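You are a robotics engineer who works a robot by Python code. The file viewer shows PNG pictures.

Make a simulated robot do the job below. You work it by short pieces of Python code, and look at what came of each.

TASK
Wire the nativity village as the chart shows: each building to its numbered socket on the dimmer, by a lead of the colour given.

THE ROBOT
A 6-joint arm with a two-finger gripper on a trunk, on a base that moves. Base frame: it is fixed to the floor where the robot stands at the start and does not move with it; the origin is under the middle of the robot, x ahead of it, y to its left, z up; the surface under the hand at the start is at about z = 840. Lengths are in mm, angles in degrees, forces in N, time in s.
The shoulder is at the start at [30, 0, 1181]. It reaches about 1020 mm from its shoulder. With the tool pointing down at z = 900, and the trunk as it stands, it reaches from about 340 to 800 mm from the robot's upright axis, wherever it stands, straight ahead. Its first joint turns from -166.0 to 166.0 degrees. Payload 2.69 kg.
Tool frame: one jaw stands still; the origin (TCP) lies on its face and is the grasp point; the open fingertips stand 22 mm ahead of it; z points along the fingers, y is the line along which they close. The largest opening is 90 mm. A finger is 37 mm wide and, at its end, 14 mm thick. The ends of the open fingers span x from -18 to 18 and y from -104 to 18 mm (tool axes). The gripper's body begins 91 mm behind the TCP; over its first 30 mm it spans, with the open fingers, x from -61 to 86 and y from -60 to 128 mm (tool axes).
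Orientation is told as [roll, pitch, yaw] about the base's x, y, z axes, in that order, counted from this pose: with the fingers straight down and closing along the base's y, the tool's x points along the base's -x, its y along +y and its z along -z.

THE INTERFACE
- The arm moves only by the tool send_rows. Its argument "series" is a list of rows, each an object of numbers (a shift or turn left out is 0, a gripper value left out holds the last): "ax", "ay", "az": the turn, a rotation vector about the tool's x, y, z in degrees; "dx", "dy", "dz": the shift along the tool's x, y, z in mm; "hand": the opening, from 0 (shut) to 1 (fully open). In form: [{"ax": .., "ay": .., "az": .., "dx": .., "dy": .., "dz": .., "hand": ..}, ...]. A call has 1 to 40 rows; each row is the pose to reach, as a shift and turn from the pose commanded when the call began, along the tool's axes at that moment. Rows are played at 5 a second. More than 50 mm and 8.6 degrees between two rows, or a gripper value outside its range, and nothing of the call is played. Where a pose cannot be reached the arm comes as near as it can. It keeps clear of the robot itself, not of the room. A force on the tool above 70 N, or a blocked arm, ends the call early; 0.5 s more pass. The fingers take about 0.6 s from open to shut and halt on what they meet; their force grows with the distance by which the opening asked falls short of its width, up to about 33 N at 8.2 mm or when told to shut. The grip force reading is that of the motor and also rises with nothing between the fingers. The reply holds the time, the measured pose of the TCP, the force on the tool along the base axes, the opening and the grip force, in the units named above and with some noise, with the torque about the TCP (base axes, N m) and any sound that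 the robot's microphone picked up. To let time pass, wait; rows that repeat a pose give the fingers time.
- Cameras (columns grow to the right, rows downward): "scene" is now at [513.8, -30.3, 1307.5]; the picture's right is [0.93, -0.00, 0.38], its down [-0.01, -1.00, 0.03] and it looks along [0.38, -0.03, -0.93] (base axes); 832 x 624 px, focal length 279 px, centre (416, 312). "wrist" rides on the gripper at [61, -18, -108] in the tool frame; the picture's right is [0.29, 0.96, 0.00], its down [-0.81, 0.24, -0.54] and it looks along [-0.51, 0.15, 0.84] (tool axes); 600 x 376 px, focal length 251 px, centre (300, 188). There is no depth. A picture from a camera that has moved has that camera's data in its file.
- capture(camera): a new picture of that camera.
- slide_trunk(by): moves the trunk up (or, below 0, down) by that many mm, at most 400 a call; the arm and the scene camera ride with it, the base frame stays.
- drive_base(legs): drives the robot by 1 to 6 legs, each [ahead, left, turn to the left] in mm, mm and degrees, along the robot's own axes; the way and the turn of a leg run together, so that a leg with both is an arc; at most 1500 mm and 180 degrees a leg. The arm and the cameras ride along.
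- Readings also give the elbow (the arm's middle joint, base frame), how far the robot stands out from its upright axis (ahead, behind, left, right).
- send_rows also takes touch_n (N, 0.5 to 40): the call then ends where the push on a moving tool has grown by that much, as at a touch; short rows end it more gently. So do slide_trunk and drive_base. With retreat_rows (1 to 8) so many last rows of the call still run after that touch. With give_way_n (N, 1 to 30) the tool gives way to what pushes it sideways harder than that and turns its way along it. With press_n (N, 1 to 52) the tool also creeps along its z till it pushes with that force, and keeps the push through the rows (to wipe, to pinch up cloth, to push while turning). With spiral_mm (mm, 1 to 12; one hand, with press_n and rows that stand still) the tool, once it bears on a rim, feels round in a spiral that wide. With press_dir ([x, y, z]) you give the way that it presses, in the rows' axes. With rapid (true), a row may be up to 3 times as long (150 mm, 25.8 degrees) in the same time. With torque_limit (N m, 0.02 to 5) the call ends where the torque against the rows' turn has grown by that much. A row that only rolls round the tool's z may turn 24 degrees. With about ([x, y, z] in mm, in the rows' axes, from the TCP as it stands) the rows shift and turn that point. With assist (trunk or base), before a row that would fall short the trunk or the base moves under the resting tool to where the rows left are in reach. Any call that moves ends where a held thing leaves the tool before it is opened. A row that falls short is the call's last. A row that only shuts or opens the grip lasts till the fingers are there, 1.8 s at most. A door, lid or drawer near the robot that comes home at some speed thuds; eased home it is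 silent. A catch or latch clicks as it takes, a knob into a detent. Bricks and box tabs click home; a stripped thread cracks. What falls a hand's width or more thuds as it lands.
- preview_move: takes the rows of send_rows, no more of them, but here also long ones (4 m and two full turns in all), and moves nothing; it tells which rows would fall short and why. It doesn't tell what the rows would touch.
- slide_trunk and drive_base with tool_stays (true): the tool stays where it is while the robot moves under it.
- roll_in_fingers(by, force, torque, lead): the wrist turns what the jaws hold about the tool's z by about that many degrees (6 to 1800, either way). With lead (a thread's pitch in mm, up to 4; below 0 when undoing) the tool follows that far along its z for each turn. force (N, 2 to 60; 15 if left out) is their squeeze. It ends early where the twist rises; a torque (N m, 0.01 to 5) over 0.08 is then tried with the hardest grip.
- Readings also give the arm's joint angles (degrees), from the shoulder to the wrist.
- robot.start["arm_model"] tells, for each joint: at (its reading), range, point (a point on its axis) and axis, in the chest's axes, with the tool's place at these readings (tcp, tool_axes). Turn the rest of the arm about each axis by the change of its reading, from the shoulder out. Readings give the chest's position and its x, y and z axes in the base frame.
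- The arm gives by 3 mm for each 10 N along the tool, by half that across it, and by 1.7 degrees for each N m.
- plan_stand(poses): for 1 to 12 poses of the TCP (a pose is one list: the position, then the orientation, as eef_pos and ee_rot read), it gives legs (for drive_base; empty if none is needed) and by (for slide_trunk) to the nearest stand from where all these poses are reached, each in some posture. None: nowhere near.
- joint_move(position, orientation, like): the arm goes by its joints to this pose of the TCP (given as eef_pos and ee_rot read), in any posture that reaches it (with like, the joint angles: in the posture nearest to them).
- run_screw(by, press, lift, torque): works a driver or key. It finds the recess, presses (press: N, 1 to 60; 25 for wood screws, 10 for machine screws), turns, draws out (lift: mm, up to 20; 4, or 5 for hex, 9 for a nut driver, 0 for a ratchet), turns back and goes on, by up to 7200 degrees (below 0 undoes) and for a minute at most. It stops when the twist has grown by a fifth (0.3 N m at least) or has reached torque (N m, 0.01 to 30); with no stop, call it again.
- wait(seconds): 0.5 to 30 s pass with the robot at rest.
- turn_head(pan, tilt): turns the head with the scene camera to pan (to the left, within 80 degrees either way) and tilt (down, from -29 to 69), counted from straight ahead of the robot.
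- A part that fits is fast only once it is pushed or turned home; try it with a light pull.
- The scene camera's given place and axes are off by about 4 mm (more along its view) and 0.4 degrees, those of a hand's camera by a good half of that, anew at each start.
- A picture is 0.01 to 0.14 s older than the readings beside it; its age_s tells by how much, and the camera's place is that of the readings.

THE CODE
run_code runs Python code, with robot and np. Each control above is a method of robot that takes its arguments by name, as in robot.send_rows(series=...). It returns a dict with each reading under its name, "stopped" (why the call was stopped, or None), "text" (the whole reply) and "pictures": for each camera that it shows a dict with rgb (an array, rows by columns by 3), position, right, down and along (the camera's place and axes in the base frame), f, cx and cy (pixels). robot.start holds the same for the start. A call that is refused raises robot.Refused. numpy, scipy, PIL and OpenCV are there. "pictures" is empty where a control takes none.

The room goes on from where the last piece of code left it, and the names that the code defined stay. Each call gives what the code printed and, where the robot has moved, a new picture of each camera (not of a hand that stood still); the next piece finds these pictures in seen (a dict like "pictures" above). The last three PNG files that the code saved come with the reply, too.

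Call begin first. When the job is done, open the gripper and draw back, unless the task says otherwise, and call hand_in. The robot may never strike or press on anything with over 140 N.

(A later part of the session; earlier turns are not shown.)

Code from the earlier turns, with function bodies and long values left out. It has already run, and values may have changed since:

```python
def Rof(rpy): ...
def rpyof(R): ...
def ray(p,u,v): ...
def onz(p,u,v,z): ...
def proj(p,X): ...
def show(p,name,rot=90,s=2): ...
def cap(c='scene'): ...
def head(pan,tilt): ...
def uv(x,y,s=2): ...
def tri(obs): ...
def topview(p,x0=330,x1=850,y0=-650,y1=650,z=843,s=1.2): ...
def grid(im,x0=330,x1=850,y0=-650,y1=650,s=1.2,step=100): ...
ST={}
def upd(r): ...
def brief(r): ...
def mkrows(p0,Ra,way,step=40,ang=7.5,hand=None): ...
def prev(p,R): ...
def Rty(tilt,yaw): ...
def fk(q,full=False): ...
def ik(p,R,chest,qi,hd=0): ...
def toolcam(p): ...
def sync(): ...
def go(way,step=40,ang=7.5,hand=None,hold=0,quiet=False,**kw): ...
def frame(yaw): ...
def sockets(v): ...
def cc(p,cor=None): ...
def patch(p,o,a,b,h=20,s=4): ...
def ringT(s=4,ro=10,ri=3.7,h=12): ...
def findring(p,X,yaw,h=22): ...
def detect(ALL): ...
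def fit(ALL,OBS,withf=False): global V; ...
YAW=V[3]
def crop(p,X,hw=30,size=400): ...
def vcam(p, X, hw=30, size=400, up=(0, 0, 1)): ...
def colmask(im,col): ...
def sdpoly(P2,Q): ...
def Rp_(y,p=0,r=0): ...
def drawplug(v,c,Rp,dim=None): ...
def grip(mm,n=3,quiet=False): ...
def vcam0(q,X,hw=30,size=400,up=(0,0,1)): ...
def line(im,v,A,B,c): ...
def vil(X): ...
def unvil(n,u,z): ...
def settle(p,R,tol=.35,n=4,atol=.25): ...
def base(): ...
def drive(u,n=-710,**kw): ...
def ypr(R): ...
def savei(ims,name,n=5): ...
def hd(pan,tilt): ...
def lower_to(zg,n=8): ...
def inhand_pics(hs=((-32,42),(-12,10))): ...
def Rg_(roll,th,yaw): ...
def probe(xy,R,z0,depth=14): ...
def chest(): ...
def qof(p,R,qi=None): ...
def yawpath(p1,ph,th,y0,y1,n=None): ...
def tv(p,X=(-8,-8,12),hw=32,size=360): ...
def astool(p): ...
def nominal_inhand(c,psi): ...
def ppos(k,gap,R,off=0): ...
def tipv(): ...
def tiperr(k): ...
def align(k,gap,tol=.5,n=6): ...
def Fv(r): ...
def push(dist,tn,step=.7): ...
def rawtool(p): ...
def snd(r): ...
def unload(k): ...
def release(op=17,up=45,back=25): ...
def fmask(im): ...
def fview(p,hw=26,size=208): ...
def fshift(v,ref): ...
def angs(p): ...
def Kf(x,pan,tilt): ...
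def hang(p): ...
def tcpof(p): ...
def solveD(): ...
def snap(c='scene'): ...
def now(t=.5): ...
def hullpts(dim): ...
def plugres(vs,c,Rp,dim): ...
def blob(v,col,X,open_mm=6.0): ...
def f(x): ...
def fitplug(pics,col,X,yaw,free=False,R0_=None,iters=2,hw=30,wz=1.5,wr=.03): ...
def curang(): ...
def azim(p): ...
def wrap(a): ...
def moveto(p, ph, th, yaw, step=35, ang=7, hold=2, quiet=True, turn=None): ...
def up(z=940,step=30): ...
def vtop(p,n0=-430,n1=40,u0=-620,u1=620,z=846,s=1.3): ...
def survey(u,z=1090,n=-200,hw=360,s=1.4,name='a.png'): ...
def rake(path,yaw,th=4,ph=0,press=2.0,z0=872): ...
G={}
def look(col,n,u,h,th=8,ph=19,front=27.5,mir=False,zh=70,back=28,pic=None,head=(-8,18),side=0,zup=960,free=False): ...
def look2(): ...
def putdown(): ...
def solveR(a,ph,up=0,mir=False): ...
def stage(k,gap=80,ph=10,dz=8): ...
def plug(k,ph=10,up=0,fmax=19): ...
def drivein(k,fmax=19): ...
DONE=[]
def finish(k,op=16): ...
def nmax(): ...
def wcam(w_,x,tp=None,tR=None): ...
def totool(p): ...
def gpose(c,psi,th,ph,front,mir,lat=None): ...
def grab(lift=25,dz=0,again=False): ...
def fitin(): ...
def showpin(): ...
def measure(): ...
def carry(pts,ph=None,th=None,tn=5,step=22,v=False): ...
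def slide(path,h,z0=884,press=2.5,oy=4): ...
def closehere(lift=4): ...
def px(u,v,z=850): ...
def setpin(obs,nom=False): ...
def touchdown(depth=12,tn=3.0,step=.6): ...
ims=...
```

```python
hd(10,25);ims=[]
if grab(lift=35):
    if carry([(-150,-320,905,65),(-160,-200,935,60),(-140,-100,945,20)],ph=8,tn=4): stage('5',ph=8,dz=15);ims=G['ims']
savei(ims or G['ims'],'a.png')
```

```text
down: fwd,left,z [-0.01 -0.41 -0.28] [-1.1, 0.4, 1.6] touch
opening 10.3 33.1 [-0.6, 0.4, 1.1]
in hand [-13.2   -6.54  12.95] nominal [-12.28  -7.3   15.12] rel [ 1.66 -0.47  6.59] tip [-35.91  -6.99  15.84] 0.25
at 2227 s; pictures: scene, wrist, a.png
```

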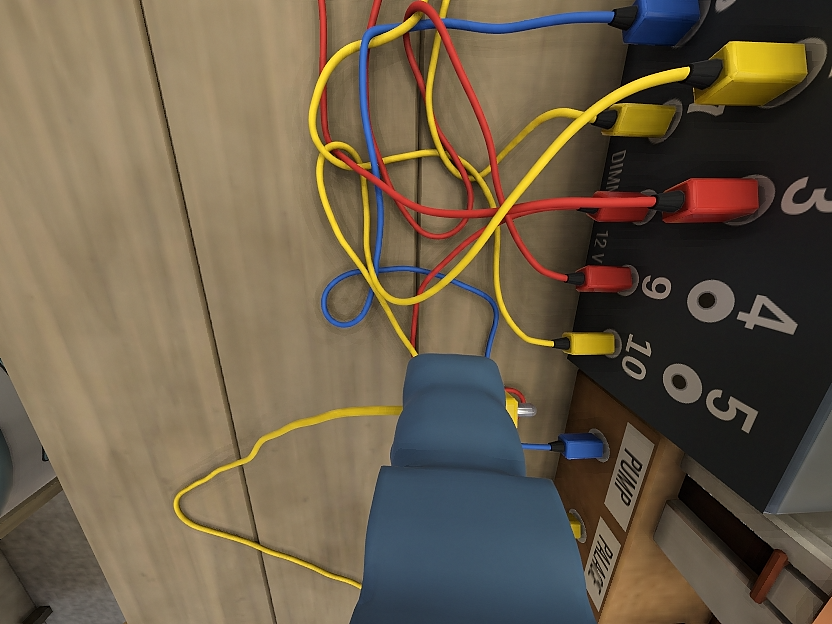

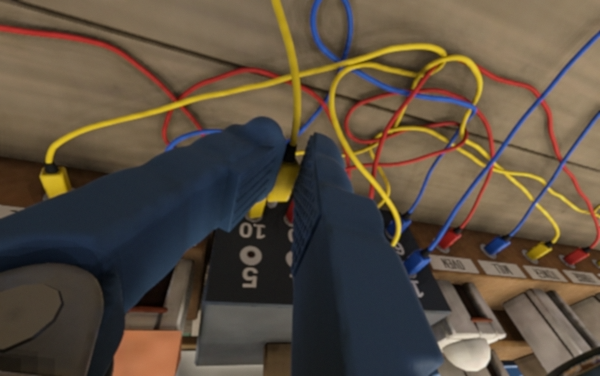

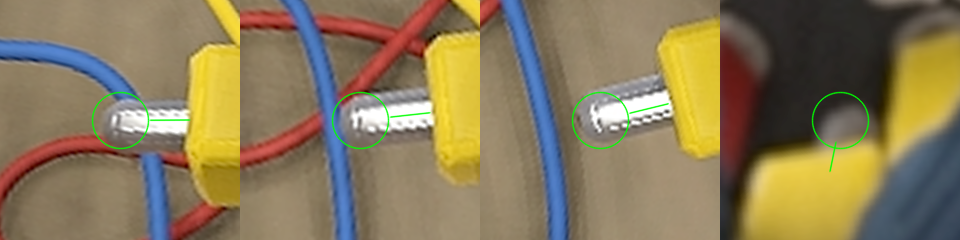

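```python
setpin({0:(129,125),1:(127,116),2:(126,112),3:(124,131)},nom=True)
hd(12,22)
if plug('5',ph=6):
    finish('5');savei(G['ims'][-1:],'a.png');up(1020);survey(-330,z=1040,n=-190,name=None)
```

```text
tip [-35.07  -7.73  16.5 ] axis [-0.99 -0.04  0.12] resid 3.8
lean,yaw [ 7.36 -5.67]
ring (array([ 0.  , -0.14, -0.1 ]), 0.83) hand ahead of plug face 10.2
aligned [-4.07 -0.57  0.48]
-2.5/-0 -1.5/-0 -0.2/-0 1.2/-2 1.8/-2 2.6/-5 3.9/-6 4.6/-9 4.9/-10 8.2/-8['heard: snap'] 9.0/-7 9.3/-14
end [9.32 0.08 0.49] [-13.73   0.99   0.1 ] SNAP 10.1
unloaded [9.55 1.96 0.14] [-0.67  1.33  0.7 ]
([], array([0., 0., 0.]))
at 2265 s; pictures: scene, wrist, a.png
```

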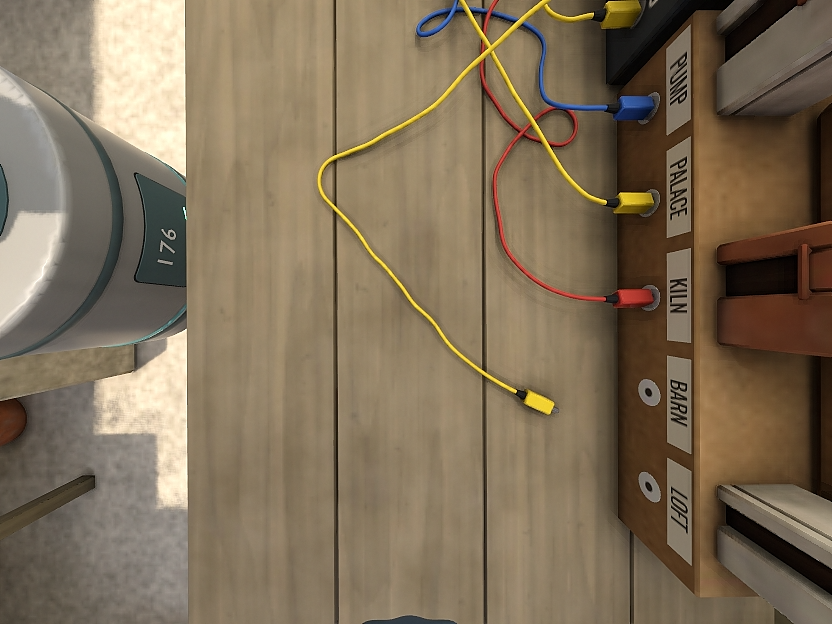

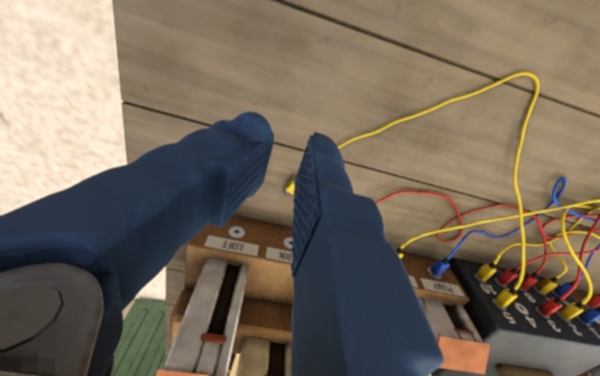

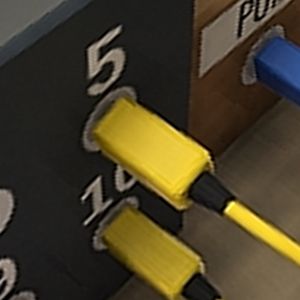

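```python
look('Y',*px(539,402),-24,th=9,zup=1020,head=(0,22));look2();ims=G['ims'][2:]
hd(10,28);print(nmax()+28)
if nmax()+28<8 and grab(lift=30):
    stage('BARN',ph=10,dz=10);ims=G['ims']
savei(ims,'a.png')
```

```text
coarse [ -70.36 -417.88  847.63] -24.1 0.13
nmax up -51.1 [24.7, 23.0, 0.0, 87.9, 22.0, 61.8, -11.6]
fine [ -71.43 -417.24  849.74] -22.7 [-5.47 16.91] 0.22 nmax -51.1
-39.050363424560146
down: fwd,left,z [-0.77  0.65 -0.61] [-0.9, -1.0, 2.0] touch
opening 10.3 33.0 [-0.1, -0.5, 0.7]
in hand [-14.24  -7.21  14.35] nominal [-12.85  -7.3   15.38] rel [1.77 0.04 5.62] tip [-36.87  -7.64  17.88] 0.21
at 2300 s; pictures: scene, wrist, a.png
```

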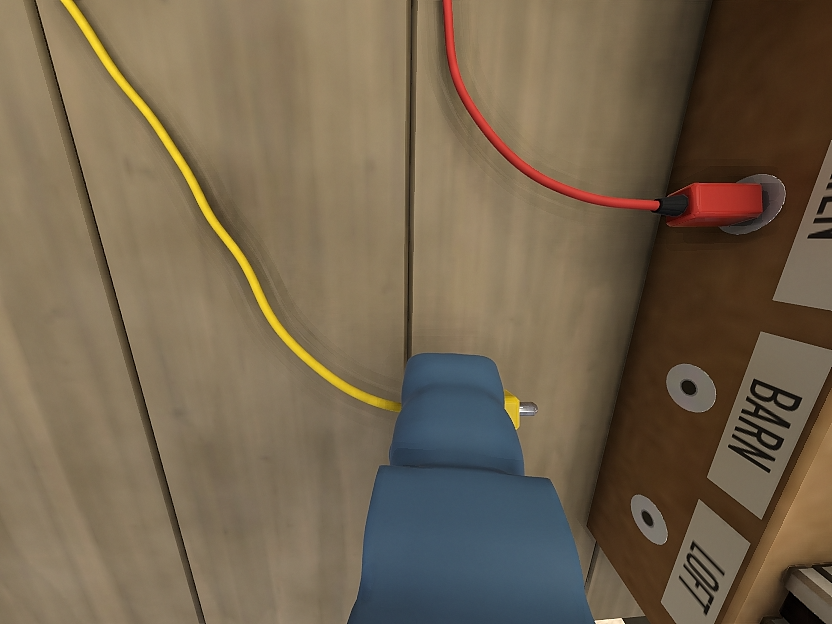

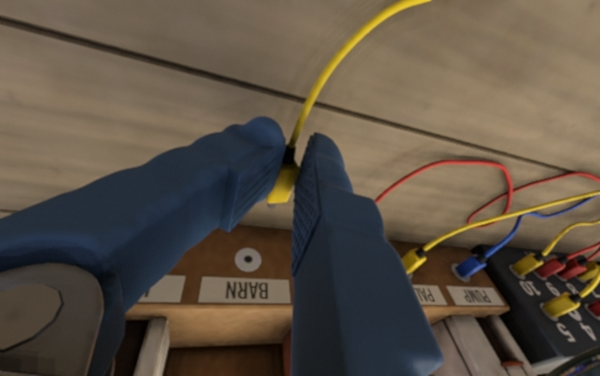

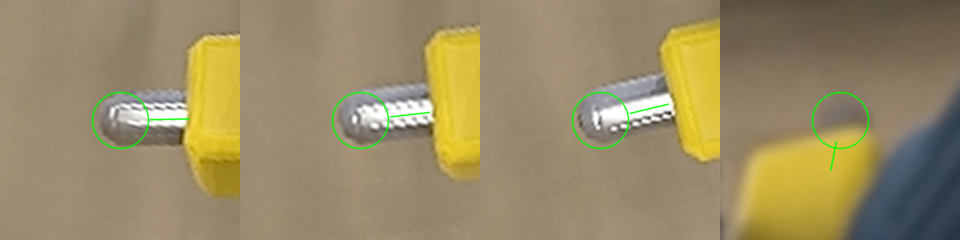

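```python
setpin({0:(126,118),1:(125,114),2:(125,114),3:(124,121)},nom=True); hd(15,24)
ok=plug('BARN',ph=8,up=1)
print(ok)
if ok: finish('BARN')
print(DONE)
```

```text
tip [-36.35  -8.05  17.57] axis [-0.99 -0.04  0.14] resid 2.3
lean,yaw [ 9.48 -6.18]
ring (array([-0.  ,  0.36, -0.12]), 0.82) hand ahead of plug face 3.8
aligned [-3.28 -0.39 -0.58]
-2.3/1 -0.9/0 0.6/0 1.9/-2 2.6/-4 3.9/-6 4.2/-8 4.3/-8 5.3/-11 9.2/-8['heard: snap'] 9.5/-9 9.6/-16
end [9.64 0.56 0.03] [-15.73   3.26   3.  ] SNAP 10.3
True
unloaded [ 9.24  1.05 -0.02] [ 0.59  0.88 -1.8 ]
([], array([-0.19, -0.12,  0.2 ]))
[('10', 'Y'), ('7', 'Y'), ('PUMP', 'B'), ('6', 'B'), ('TOWER', 'Y'), ('INN', 'Y'), ('8', 'R'), ('9', 'R'), ('OVEN', 'R'), ('3', 'R'), ('FORGE', 'R'), ('MILL', 'B'), ('1', 'B'), ('2', 'Y'), ('PALACE', 'Y'), ('5', 'Y'), ('BARN', 'Y')]
at 2333 s; pictures: scene, wrist, a.png
```

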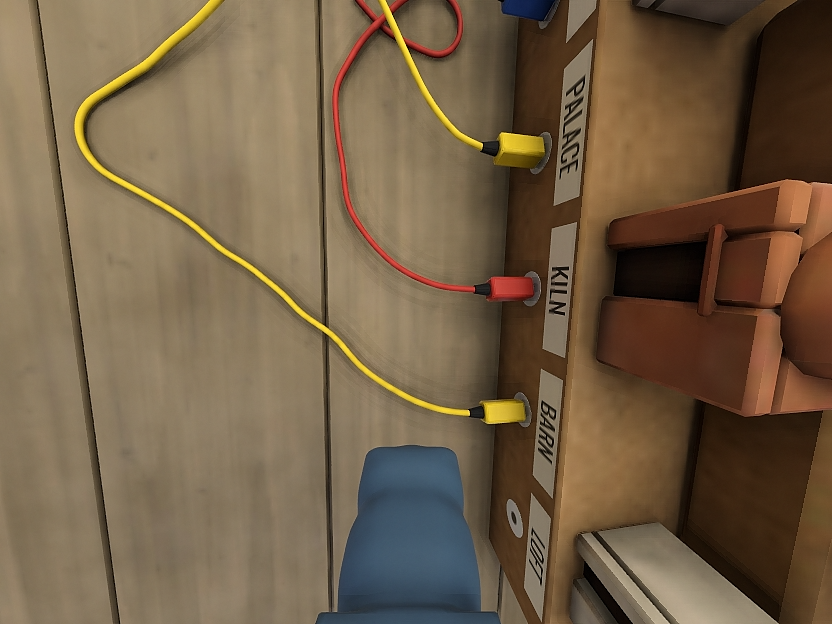

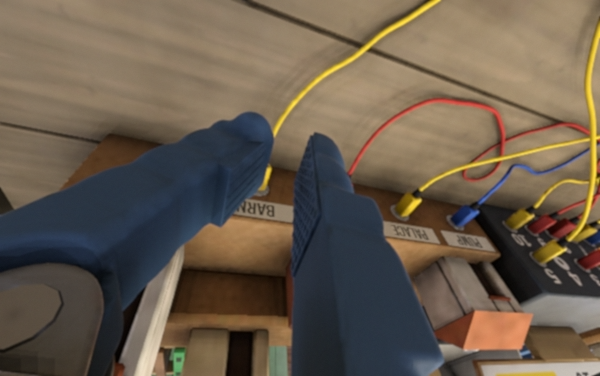

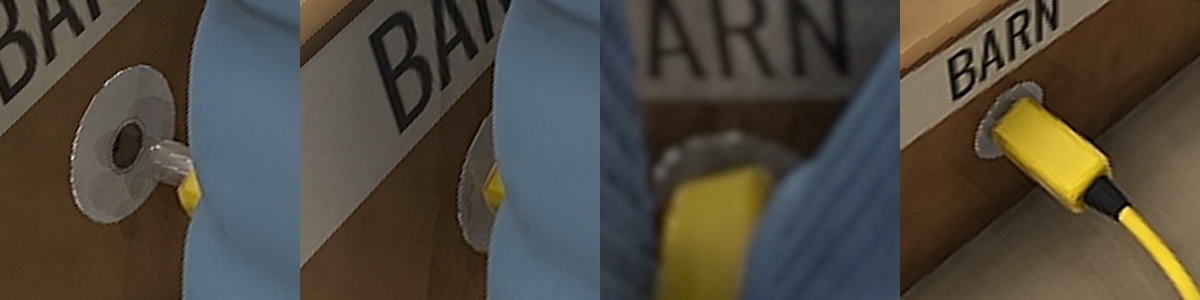

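```python
up(1000);moveto(unvil(-230,-200,1030),0,0,YAW)
drive(0);now();sync()
r=survey(0,z=1100,n=-220,name='b.png')
```

```text
base [85.4, 5.8, -7.5] [-711.    1.    0.] t=2338.7 pos=[563.7, -45.0, 1029.9] rot=[-0.1, 0.0, -7.6] F=[0.2, 0.0, 0.2] open=16.4 grip=0.1 q=[-2.2, 8.1, 0.0, 108.0, -0.2, 63.8, 2.0] stop=None
at 2343 s; pictures: scene, wrist, b.png
```

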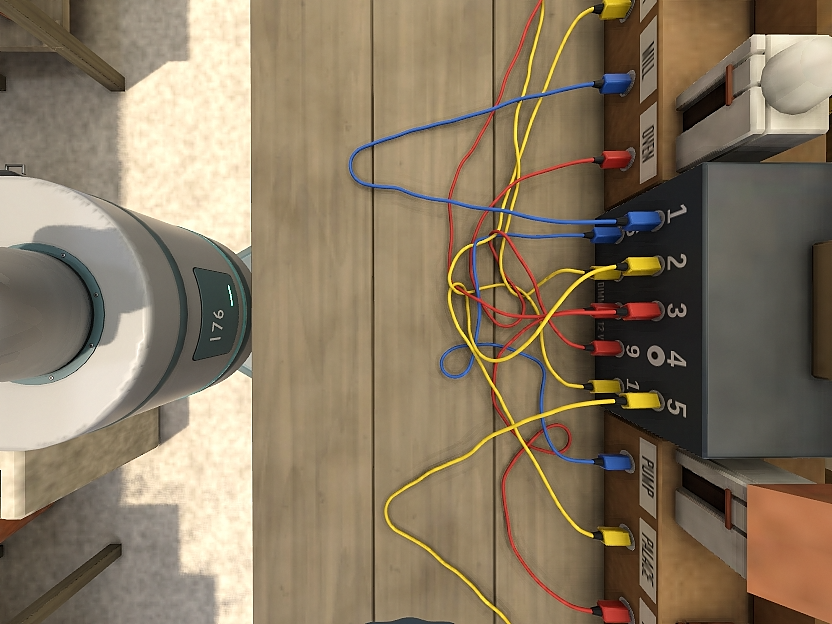

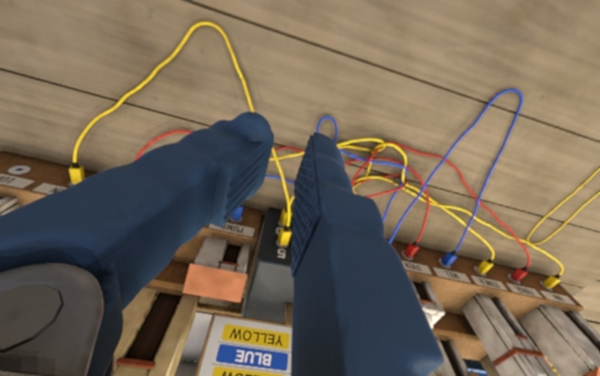

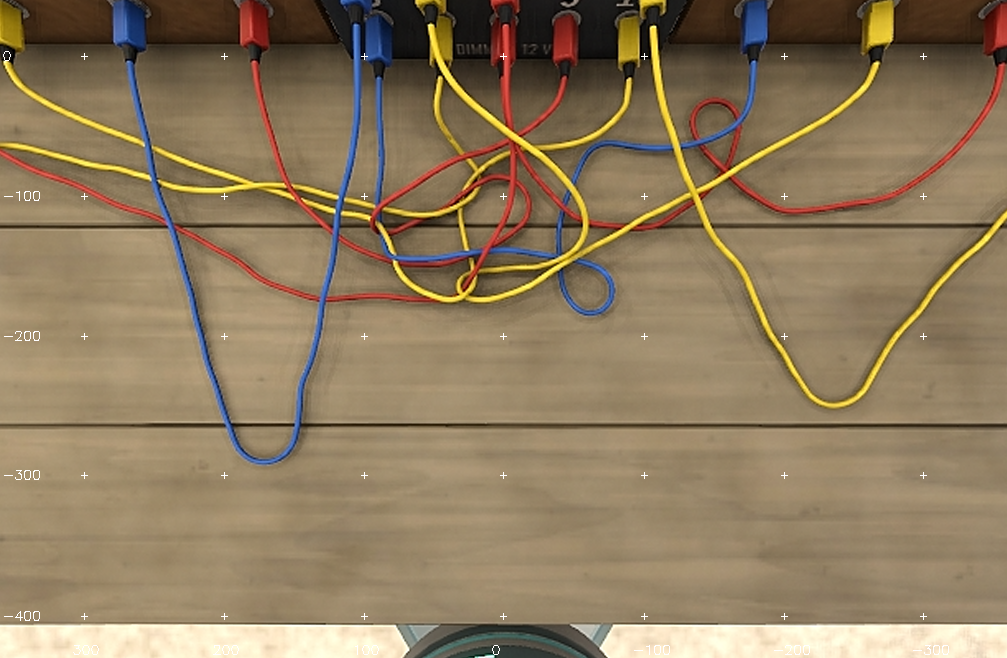

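```python
moveto(unvil(-230,0,1030),0,0,YAW)
drive(260);now();sync()
r=survey(390,z=1050,n=-220,hw=260,s=2.0,name='b.png')
```

```text
base [120.2, 260.4, -8.2] [-709.  258.    0.] t=2346.6 pos=[599.1, 196.5, 1028.8] rot=[-0.1, 0.0, -8.0] F=[0.1, 0.0, 0.6] open=16.4 grip=0.0 q=[-1.0, 8.2, 0.0, 107.9, -0.2, 63.8, 0.8] stop=None
at 2348 s; pictures: scene, wrist, b.png
```

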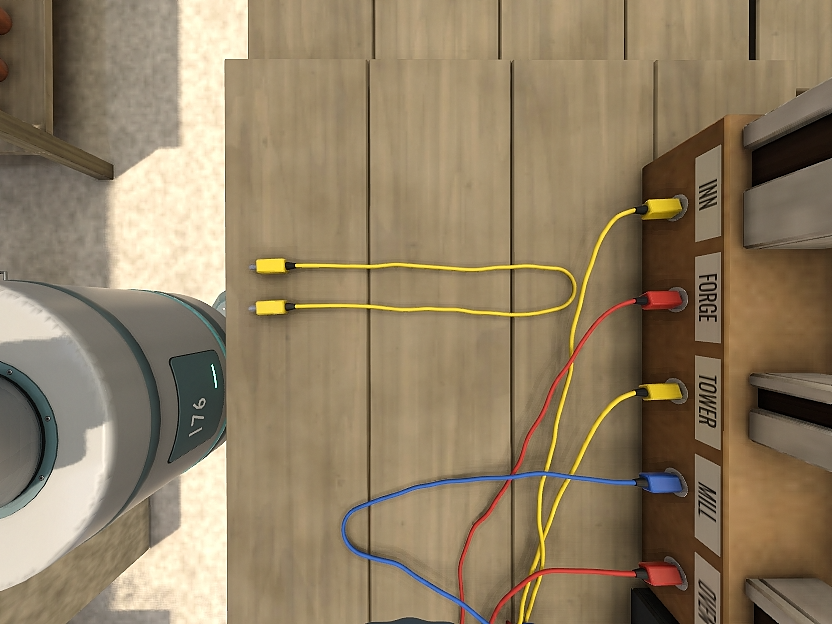

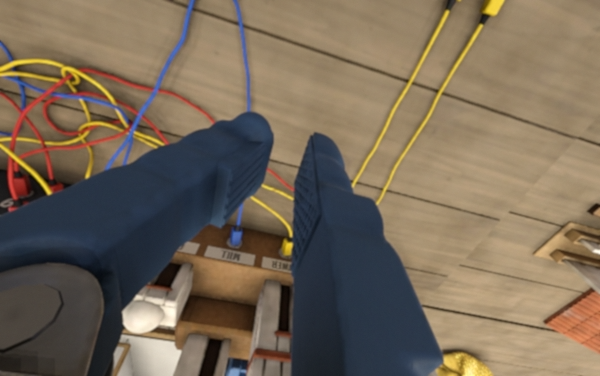

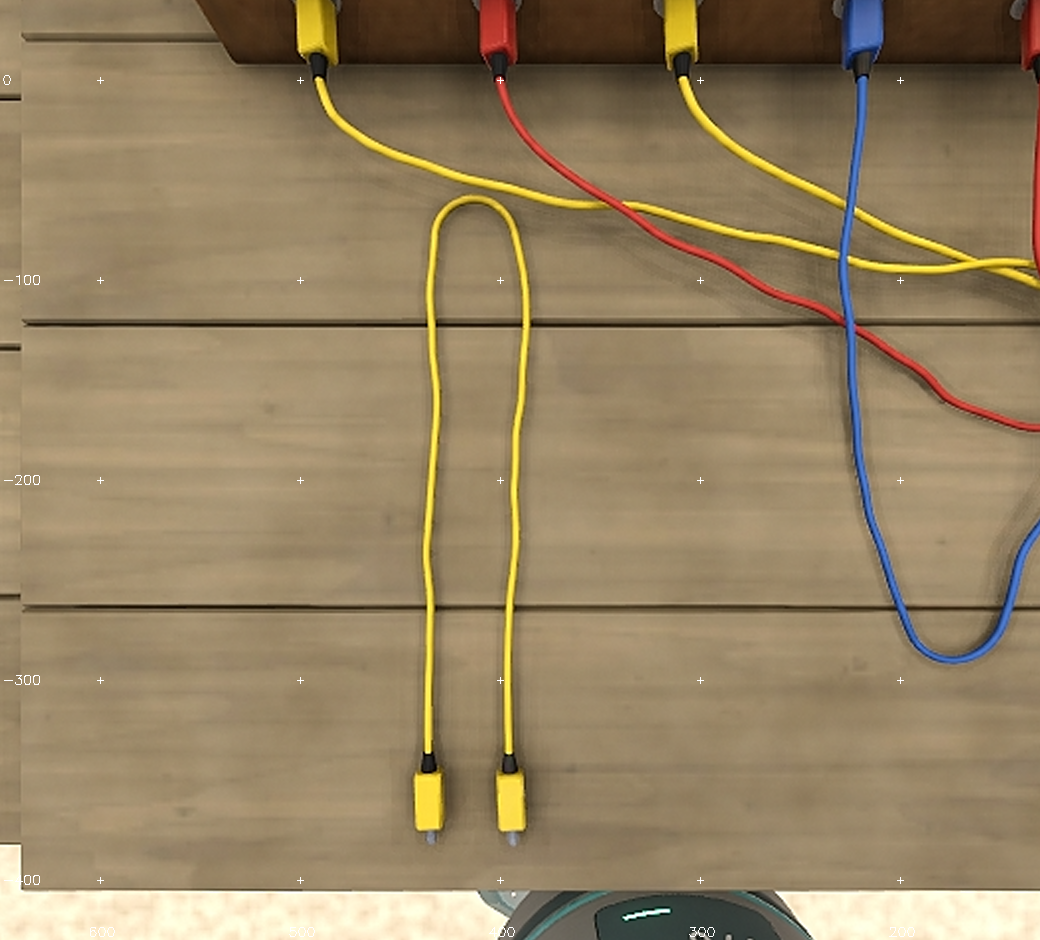

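```python
moveto(unvil(-230,258,1030),0,0,YAW)
drive(230);now();sync()
look('Y',-360,436,179,th=9,ph=19,front=27.5,zup=1000)
look2()
```

```text
base [113.7, 231.3, -8.4] [-711.  229.    0.] t=2350.7 pos=[590.4, 170.7, 1029.4] rot=[-0.1, 0.0, -7.5] F=[0.2, 0.1, 0.5] open=16.4 grip=0.0 q=[-1.0, 7.7, 0.0, 108.5, -0.1, 63.7, 0.2] stop=None
coarse [-358.13  434.32  847.5 ] -178.6 0.14
nmax up -214.1 [-36.1, 13.4, 0.0, 103.4, -11.0, 81.1, -144.5]
fine [-357.31  434.16  848.56] -179.4 [ 4.9  -6.62] 0.17 nmax -215.1
at 2366 s; pictures: scene, wrist, a.png
```

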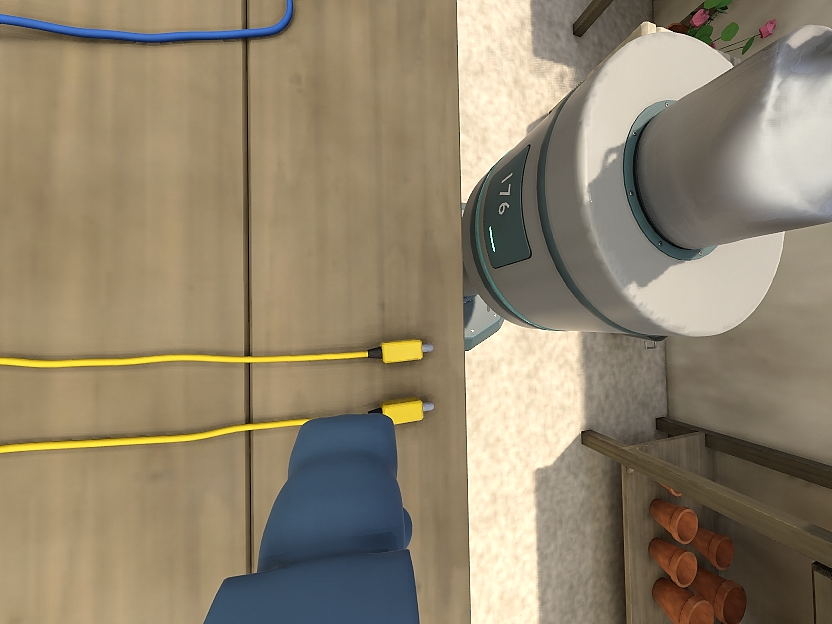

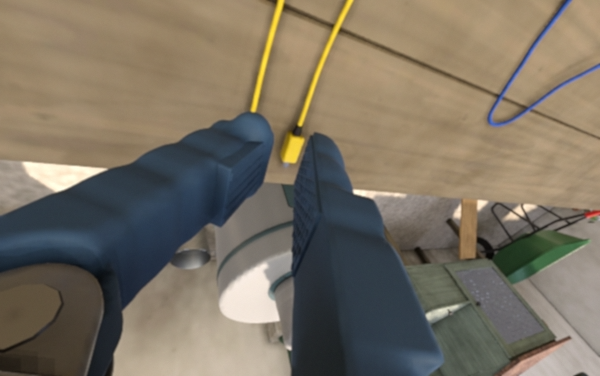

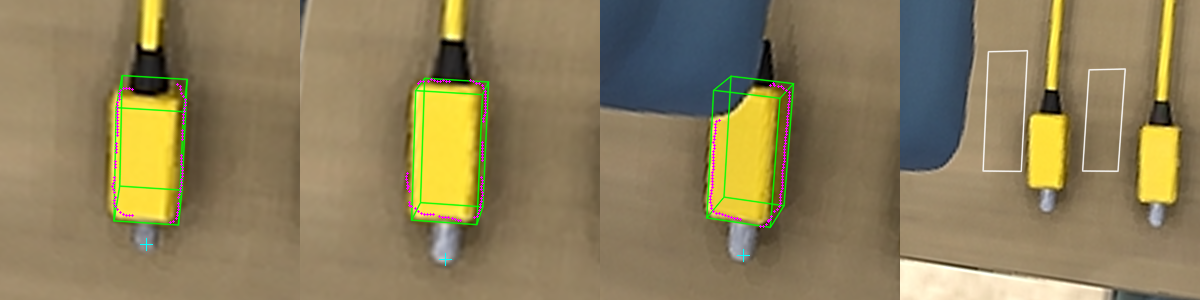

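```python
hd(10,25)
ok=grab(lift=35);print(ok)
print({k:(type(v).__name__) for k,v in ST.items()})
print(now().keys() if isinstance(now(),dict) else '')
```

```text
down: fwd,left,z [ 0.02  0.34 -0.61] [-0.1, -0.8, 2.4] touch
opening 10.8 32.9 [-0.5, 0.2, 0.2]
True
{'r': 'dict', 'p': 'ndarray', 'R': 'ndarray', 'pic': 'dict', 'sv': 'dict'}
dict_keys(['stopped', 'text', 'time', 'eef_pos', 'ee_rot', 'force', 'mean force', 'torque', 'opening', 'finger_force', 'joint angles', 'elbow', 'trunk travel left (down, up)', 'robot x, y, heading', 'stands out', 'chest position', 'chest axes', 'head pan, tilt', 'pictures'])
at 2382 s; pictures: scene, wrist, a.png
```

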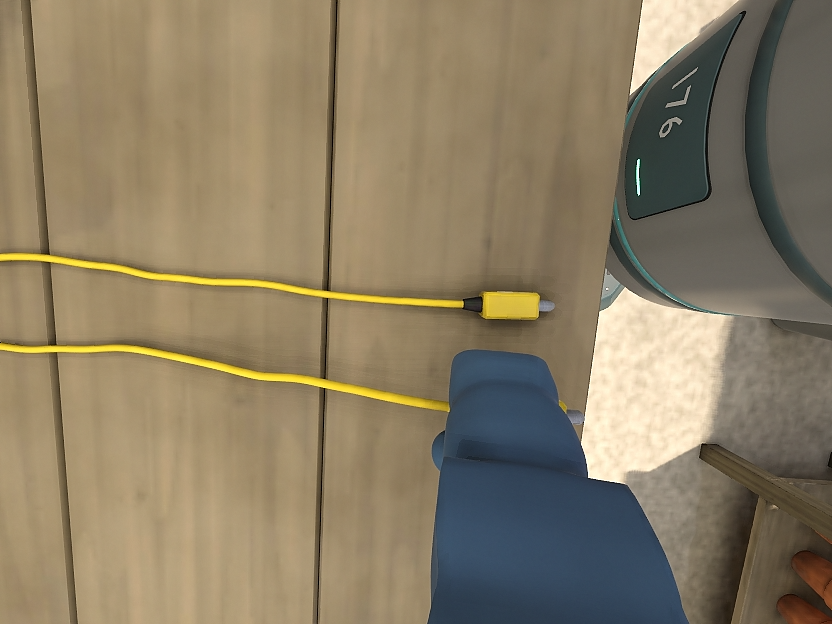

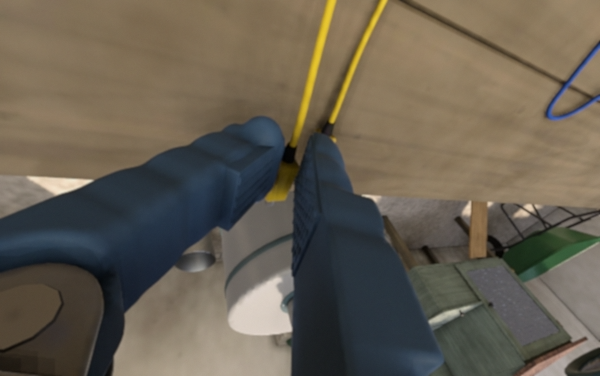

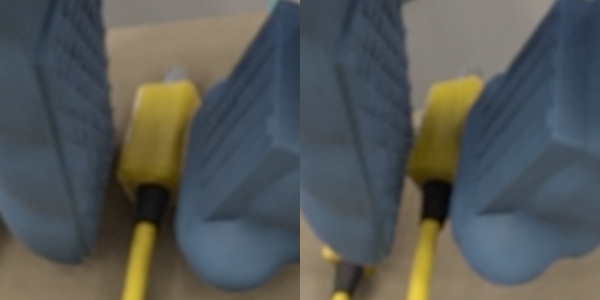

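```python
print(ST['r']['trunk travel left (down, up)'])
carry([(-345,450,950,170),(-310,470,1020,110),(-290,450,1090,45),(-290,400,1140,0)],ph=10,tn=4,v=True)
hd(0,10)
```

```text
[-71.0, 469.0]
(-345, 450) pull -0.13755279158025518 -0.10807048407626792 0.04 10.8
(-310, 470) pull 0.3607357156040742 0.17654954966698871 -0.19 10.8
(-290, 450) pull 0.02522583159608337 -0.3596715966270982 -0.29 10.8
(-290, 400) pull 0.11038650546148482 0.0038495989403552347 -0.44 10.8
at 2400 s; pictures: scene, wrist
```

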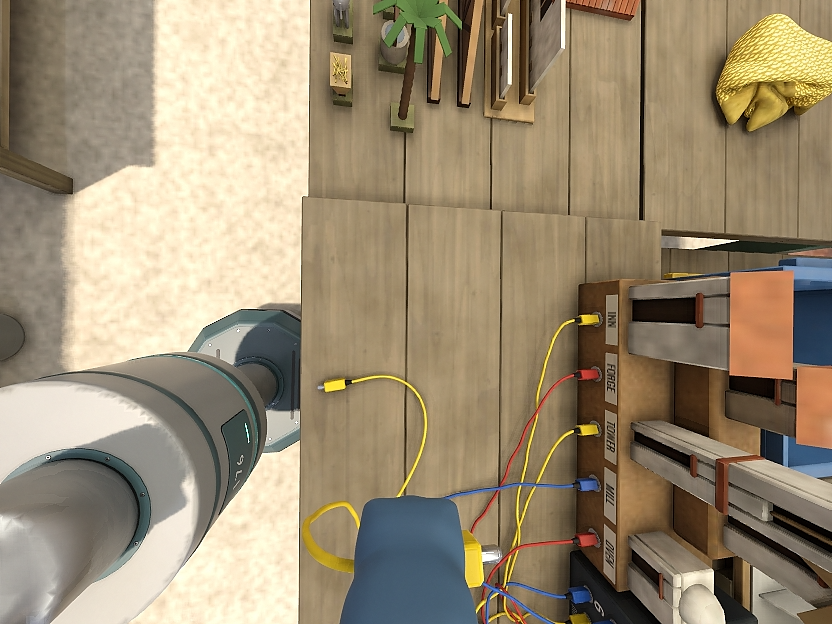

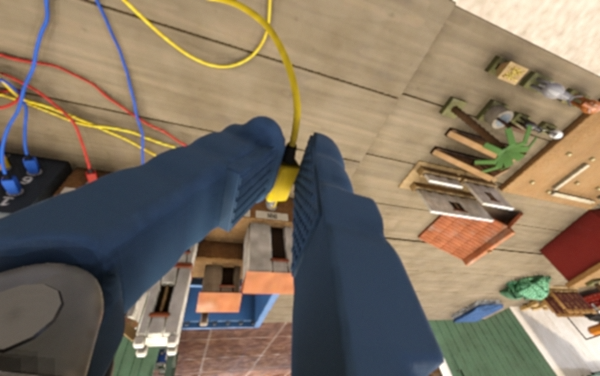

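```python
carry([(-295,300,1150,-35),(-300,160,1150,-65),(-300,60,1150,-70)],ph=10,tn=4,v=True)
hd(0,10)
```

```text
(-295, 300) pull -0.14506420602970072 -0.048542518774498514 -0.31 10.8
(-300, 160) pull 0.08706981828306967 -0.21075779165704225 -0.14 10.8
(-300, 60) pull 0.2702857569588117 0.09458123273251519 -0.02 10.8
at 2419 s; pictures: scene, wrist
```

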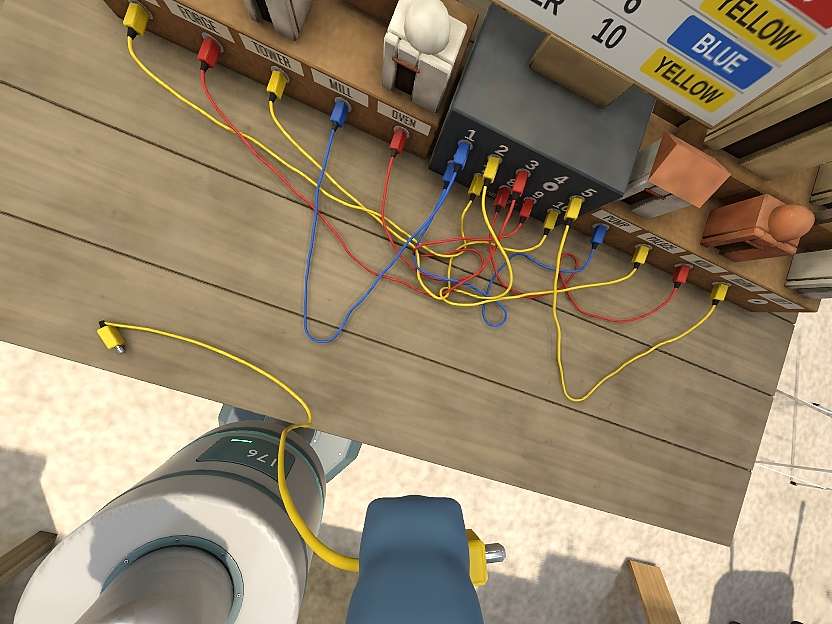

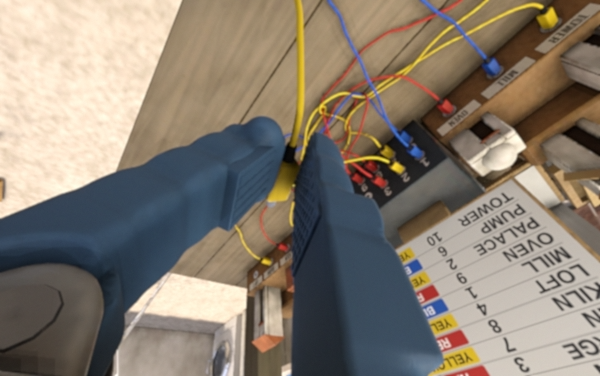

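```python
carry([(-285,60,1150,-70)],ph=10,tn=4,v=True)
drive(70,touch_n=8);now();sync()
hd(0,10)
```

```text
(-285, 60) pull 0.03254946261426395 -0.2579545163076674 -0.18 10.8
base [99.0, 79.1, -8.0] [-707.   76.    0.] t=2424.3 pos=[500.6, -129.6, 1161.8] rot=[9.7, -8.8, -77.2] F=[-0.1, 0.2, -0.2] open=10.8 grip=33.0 q=[19.8, -6.5, 0.0, 104.7, -0.3, 68.6, 48.4] stop=None
at 2425 s; pictures: scene, wrist
```

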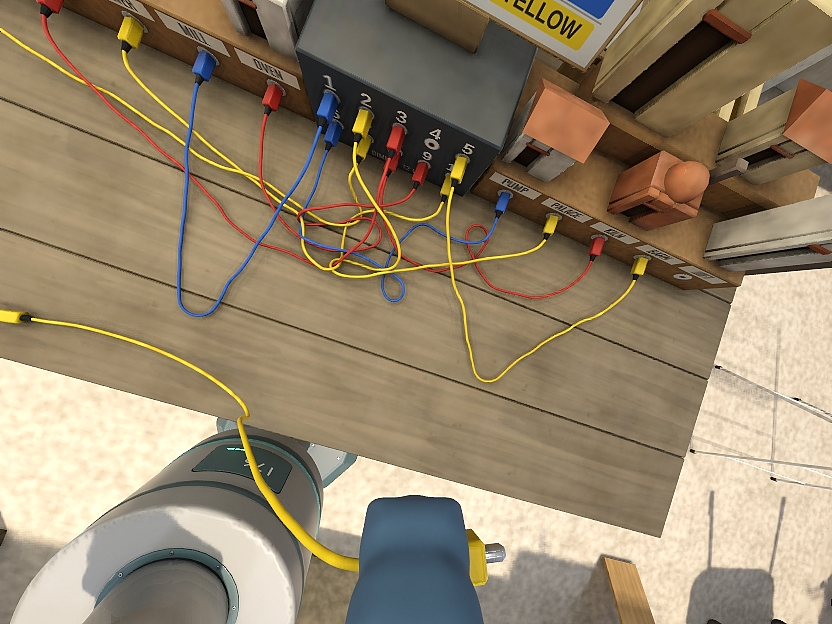

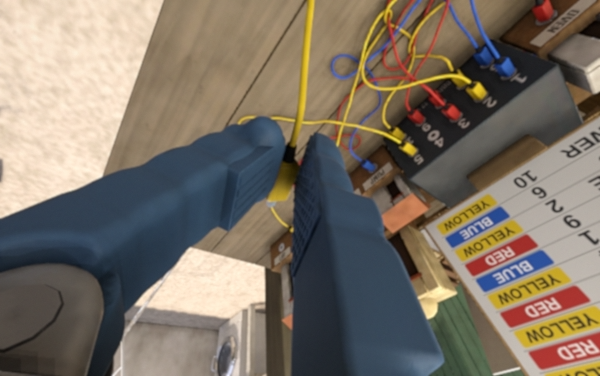

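```python
drive(-130,touch_n=8);now();sync()
hd(0,10)
print(vil(ST['p']))
```

```text
base [68.2, -128.2, -8.6] [-712. -134.    0.] t=2429.6 pos=[469.1, -336.2, 1162.4] rot=[9.7, -8.9, -77.5] F=[-0.4, 0.2, 0.9] open=10.8 grip=32.9 q=[19.8, -6.5, 0.0, 104.7, -0.3, 68.6, 48.3] stop=None
[-288.35 -289.45 1162.39]
at 2430 s; pictures: scene, wrist
```

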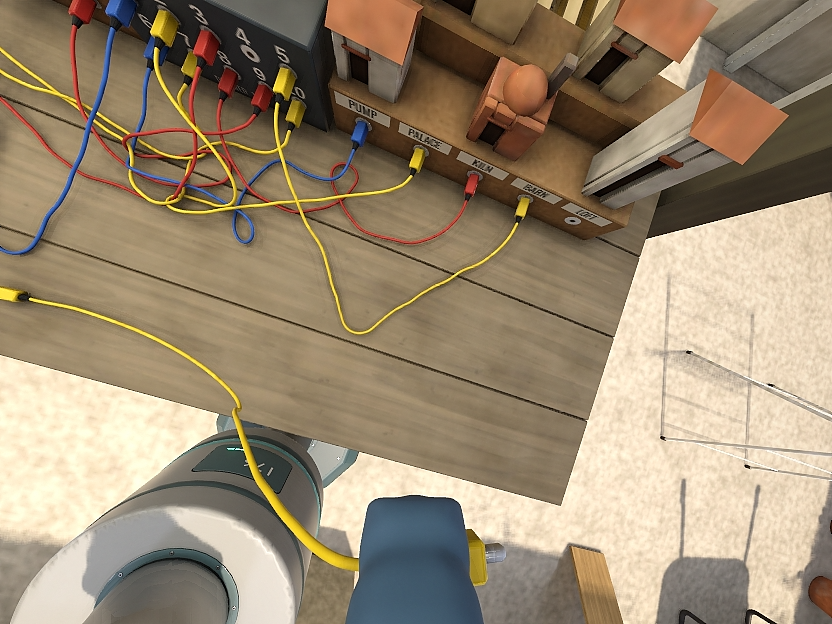

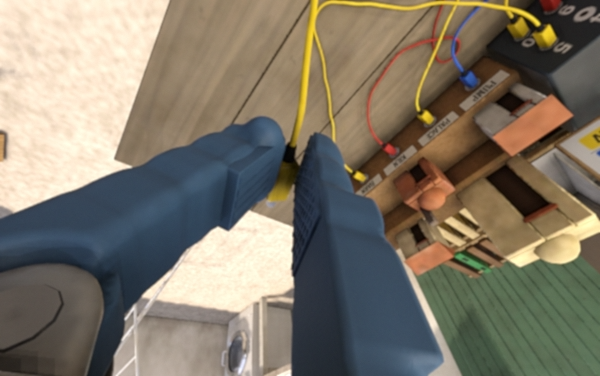

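```python
p=seen['scene']
def ray(p,c,r,z):
    d=np.array(p['along'])+np.array(p['right'])*(c-p['cx'])/p['f']+np.array(p['down'])*(r-p['cy'])/p['f']
    o=np.array(p['position']);return vil(o+d*(z-o[2])/d[2])
for z in (0,300,600): print(z,ray(p,572,545,z),ray(p,600,549,z),ray(p,590,620,z),ray(p,662,438,z))
print(ray(p,10,295,847))
print(ST['r']['stands out'])
```

```text
0 [ -984.04 -1567.23     0.  ] [ -969.76 -1729.83     0.  ] [-1321.3  -1796.46     0.  ] [ -338.9 -1893.7     0. ]
300 [ -797.93 -1249.38   300.  ] [ -787.09 -1372.83   300.  ] [-1053.98 -1423.42   300.  ] [ -308.15 -1497.24   300.  ]
600 [-611.83 -931.54  600.  ] [ -604.43 -1015.84   600.  ] [ -786.66 -1050.37   600.  ] [ -277.4  -1100.78   600.  ]
[-335.96  155.67  847.  ]
[539.0, 270.0, 270.0, 270.0]
at 2430 s; pictures: none, as the robot has not moved
```

```python
drive(-285,touch_n=8);now();sync()
print(vil(ST['p']))
carry([(-250,-475,1140,-65),(-210,-490,1050,-45),(-170,-490,970,-20)],ph=10,tn=4,v=True)
hd(0,10)
```

```text
base [47.2, -280.9, -8.5] [-713. -288.    0.] t=2435.2 pos=[452.2, -487.9, 1162.7] rot=[9.7, -8.9, -77.6] F=[0.3, 0.3, 0.3] open=10.8 grip=33.1 q=[19.9, -6.5, 0.0, 104.7, -0.3, 68.6, 48.4] stop=None
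[-287.14 -443.61 1162.39]
(-250, -475) pull -0.07937062040235919 -0.010015219265927371 -0.23 10.8
(-210, -490) pull -0.00876331685768645 0.0694492928520643 -0.19 10.8
(-170, -490) pull 0.1428420763601163 -0.17348239455671205 -0.13 10.8
at 2450 s; pictures: scene, wrist
```

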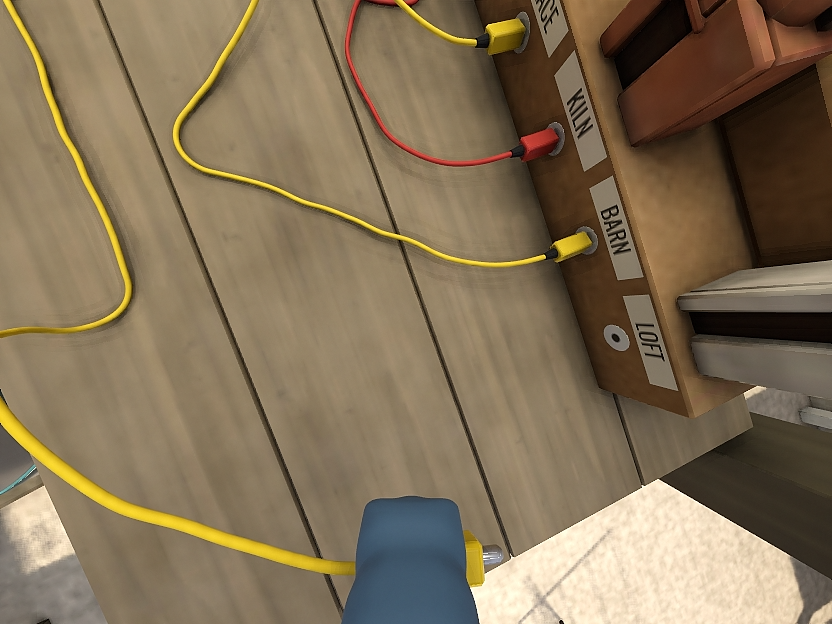

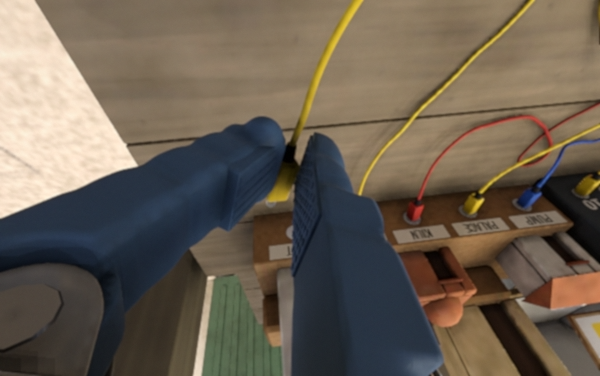

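```python
stage('LOFT',ph=8,dz=8)
```

```text
in hand [-14.36  -6.44  12.77] nominal [-11.91  -7.3   15.48] rel [-0.7  -0.54 23.77] tip [-37.    -7.7   15.94] 0.22
at 2461 s; pictures: scene, wrist, a.png
```

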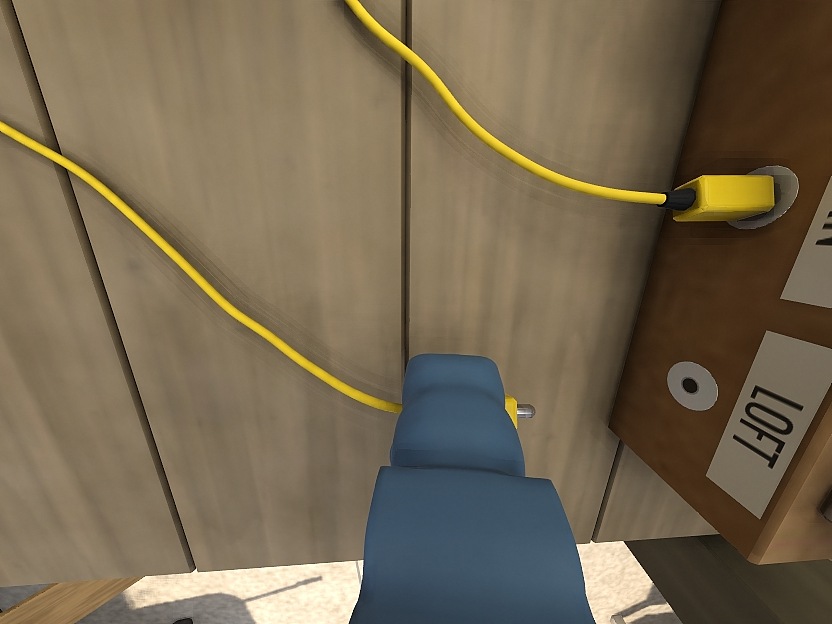

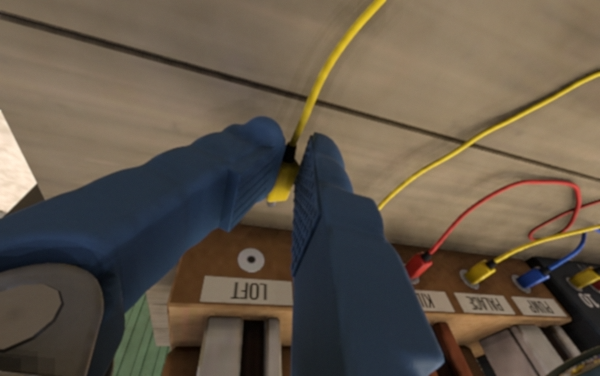

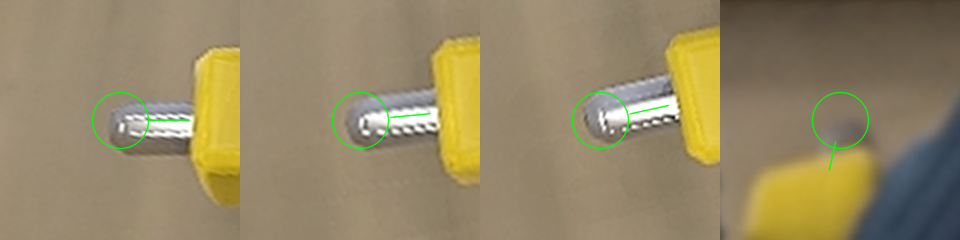

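```python
setpin({0:(134,128),1:(133,118),2:(129,115),3:(125,141)},nom=True); hd(15,24)
ok=plug('LOFT',ph=8,up=1)
print(ok)
if ok: finish('LOFT')
print(DONE)
```

```text
Traceback (most recent call last):
  File "code109", line 1, in <module>
    setpin({0:(134,128),1:(133,118),2:(129,115),3:(125,141)},nom=True); hd(15,24)
    ~~~~~~^^^^^^^^^^^^^^^^^^^^^^^^^^^^^^^^^^^^^^^^^^^^^^^^^^^^^^^^^^^^
  File "code80", line 2, in setpin
    b,e=tri([(H['vv'][i],q) for i,q in obs.items()])
        ~~~^^^^^^^^^^^^^^^^^^^^^^^^^^^^^^^^^^^^^^^^^
  File "code4", line 5, in tri
    d=ray(p,u,v);M=np.eye(3)-np.outer(d,d);A+=M;b+=M@np.array(p['position'])
TypeError: ray() missing 1 required positional argument: 'z'
at 2461 s; pictures: none, as the robot has not moved
```

```python
def ray(p,u,v):
    d=np.array(p['along'])+np.array(p['right'])*(u-p['cx'])/p['f']+np.array(p['down'])*(v-p['cy'])/p['f']
    return d/np.linalg.norm(d)
import types,dis
def gl(c):
    s={i.argval for i in dis.get_instructions(c) if i.opname=='LOAD_GLOBAL'}
    for k in c.co_consts:
        if isinstance(k,types.CodeType): s|=gl(k)
    return s
for nm_,fn_ in list(globals().items()):
    if isinstance(fn_,types.FunctionType):
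        g_=gl(fn_.__code__)&{'ray','p','z','f','r','ok'}
        if g_: print(nm_,g_)
setpin({0:(134,128),1:(133,118),2:(129,115),3:(125,141)},nom=True)
```

```text
onz {'ray'}
tri {'ray'}
tip [-35.66  -8.54  17.33] axis [-0.99 -0.04  0.15] resid 3.2
at 2461 s; pictures: a.png
```

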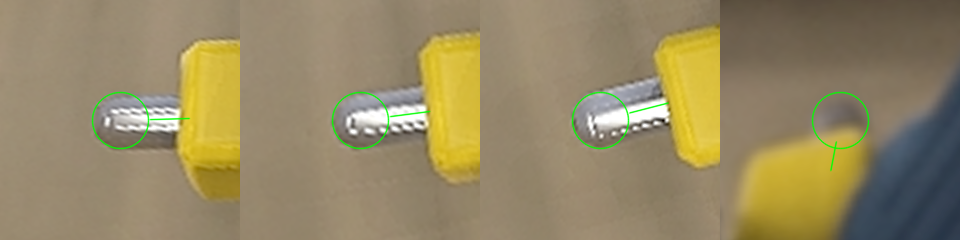

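```python
hd(15,24)
ok=plug('LOFT',ph=8,up=1)
print(ok)
if ok: finish('LOFT')
print(DONE)
```

```text
lean,yaw [ 9.92 -6.34]
ring (array([ 0.  ,  0.44, -0.21]), 0.81) hand ahead of plug face 1.8
aligned [-3.66 -0.59  0.1 ]
-2.8/-0 -1.9/0 -0.9/-1 0.0/0 1.5/-1 3.0/-4 4.2/-4 4.6/-6 5.3/-7 5.4/-9 7.7/-7 8.4/-8 9.7/-9['heard: snap'] 9.6/-13
end [9.57 0.17 0.25] [-12.7    2.43   3.3 ] SNAP 10.5
True
unloaded [9.75 0.42 0.74] [-2.78  0.46 -0.8 ]
([], array([ 0.63, -0.22,  0.2 ]))
[('10', 'Y'), ('7', 'Y'), ('PUMP', 'B'), ('6', 'B'), ('TOWER', 'Y'), ('INN', 'Y'), ('8', 'R'), ('9', 'R'), ('OVEN', 'R'), ('3', 'R'), ('FORGE', 'R'), ('MILL', 'B'), ('1', 'B'), ('2', 'Y'), ('PALACE', 'Y'), ('5', 'Y'), ('BARN', 'Y'), ('LOFT', 'Y')]
at 2496 s; pictures: scene, wrist, a.png
```

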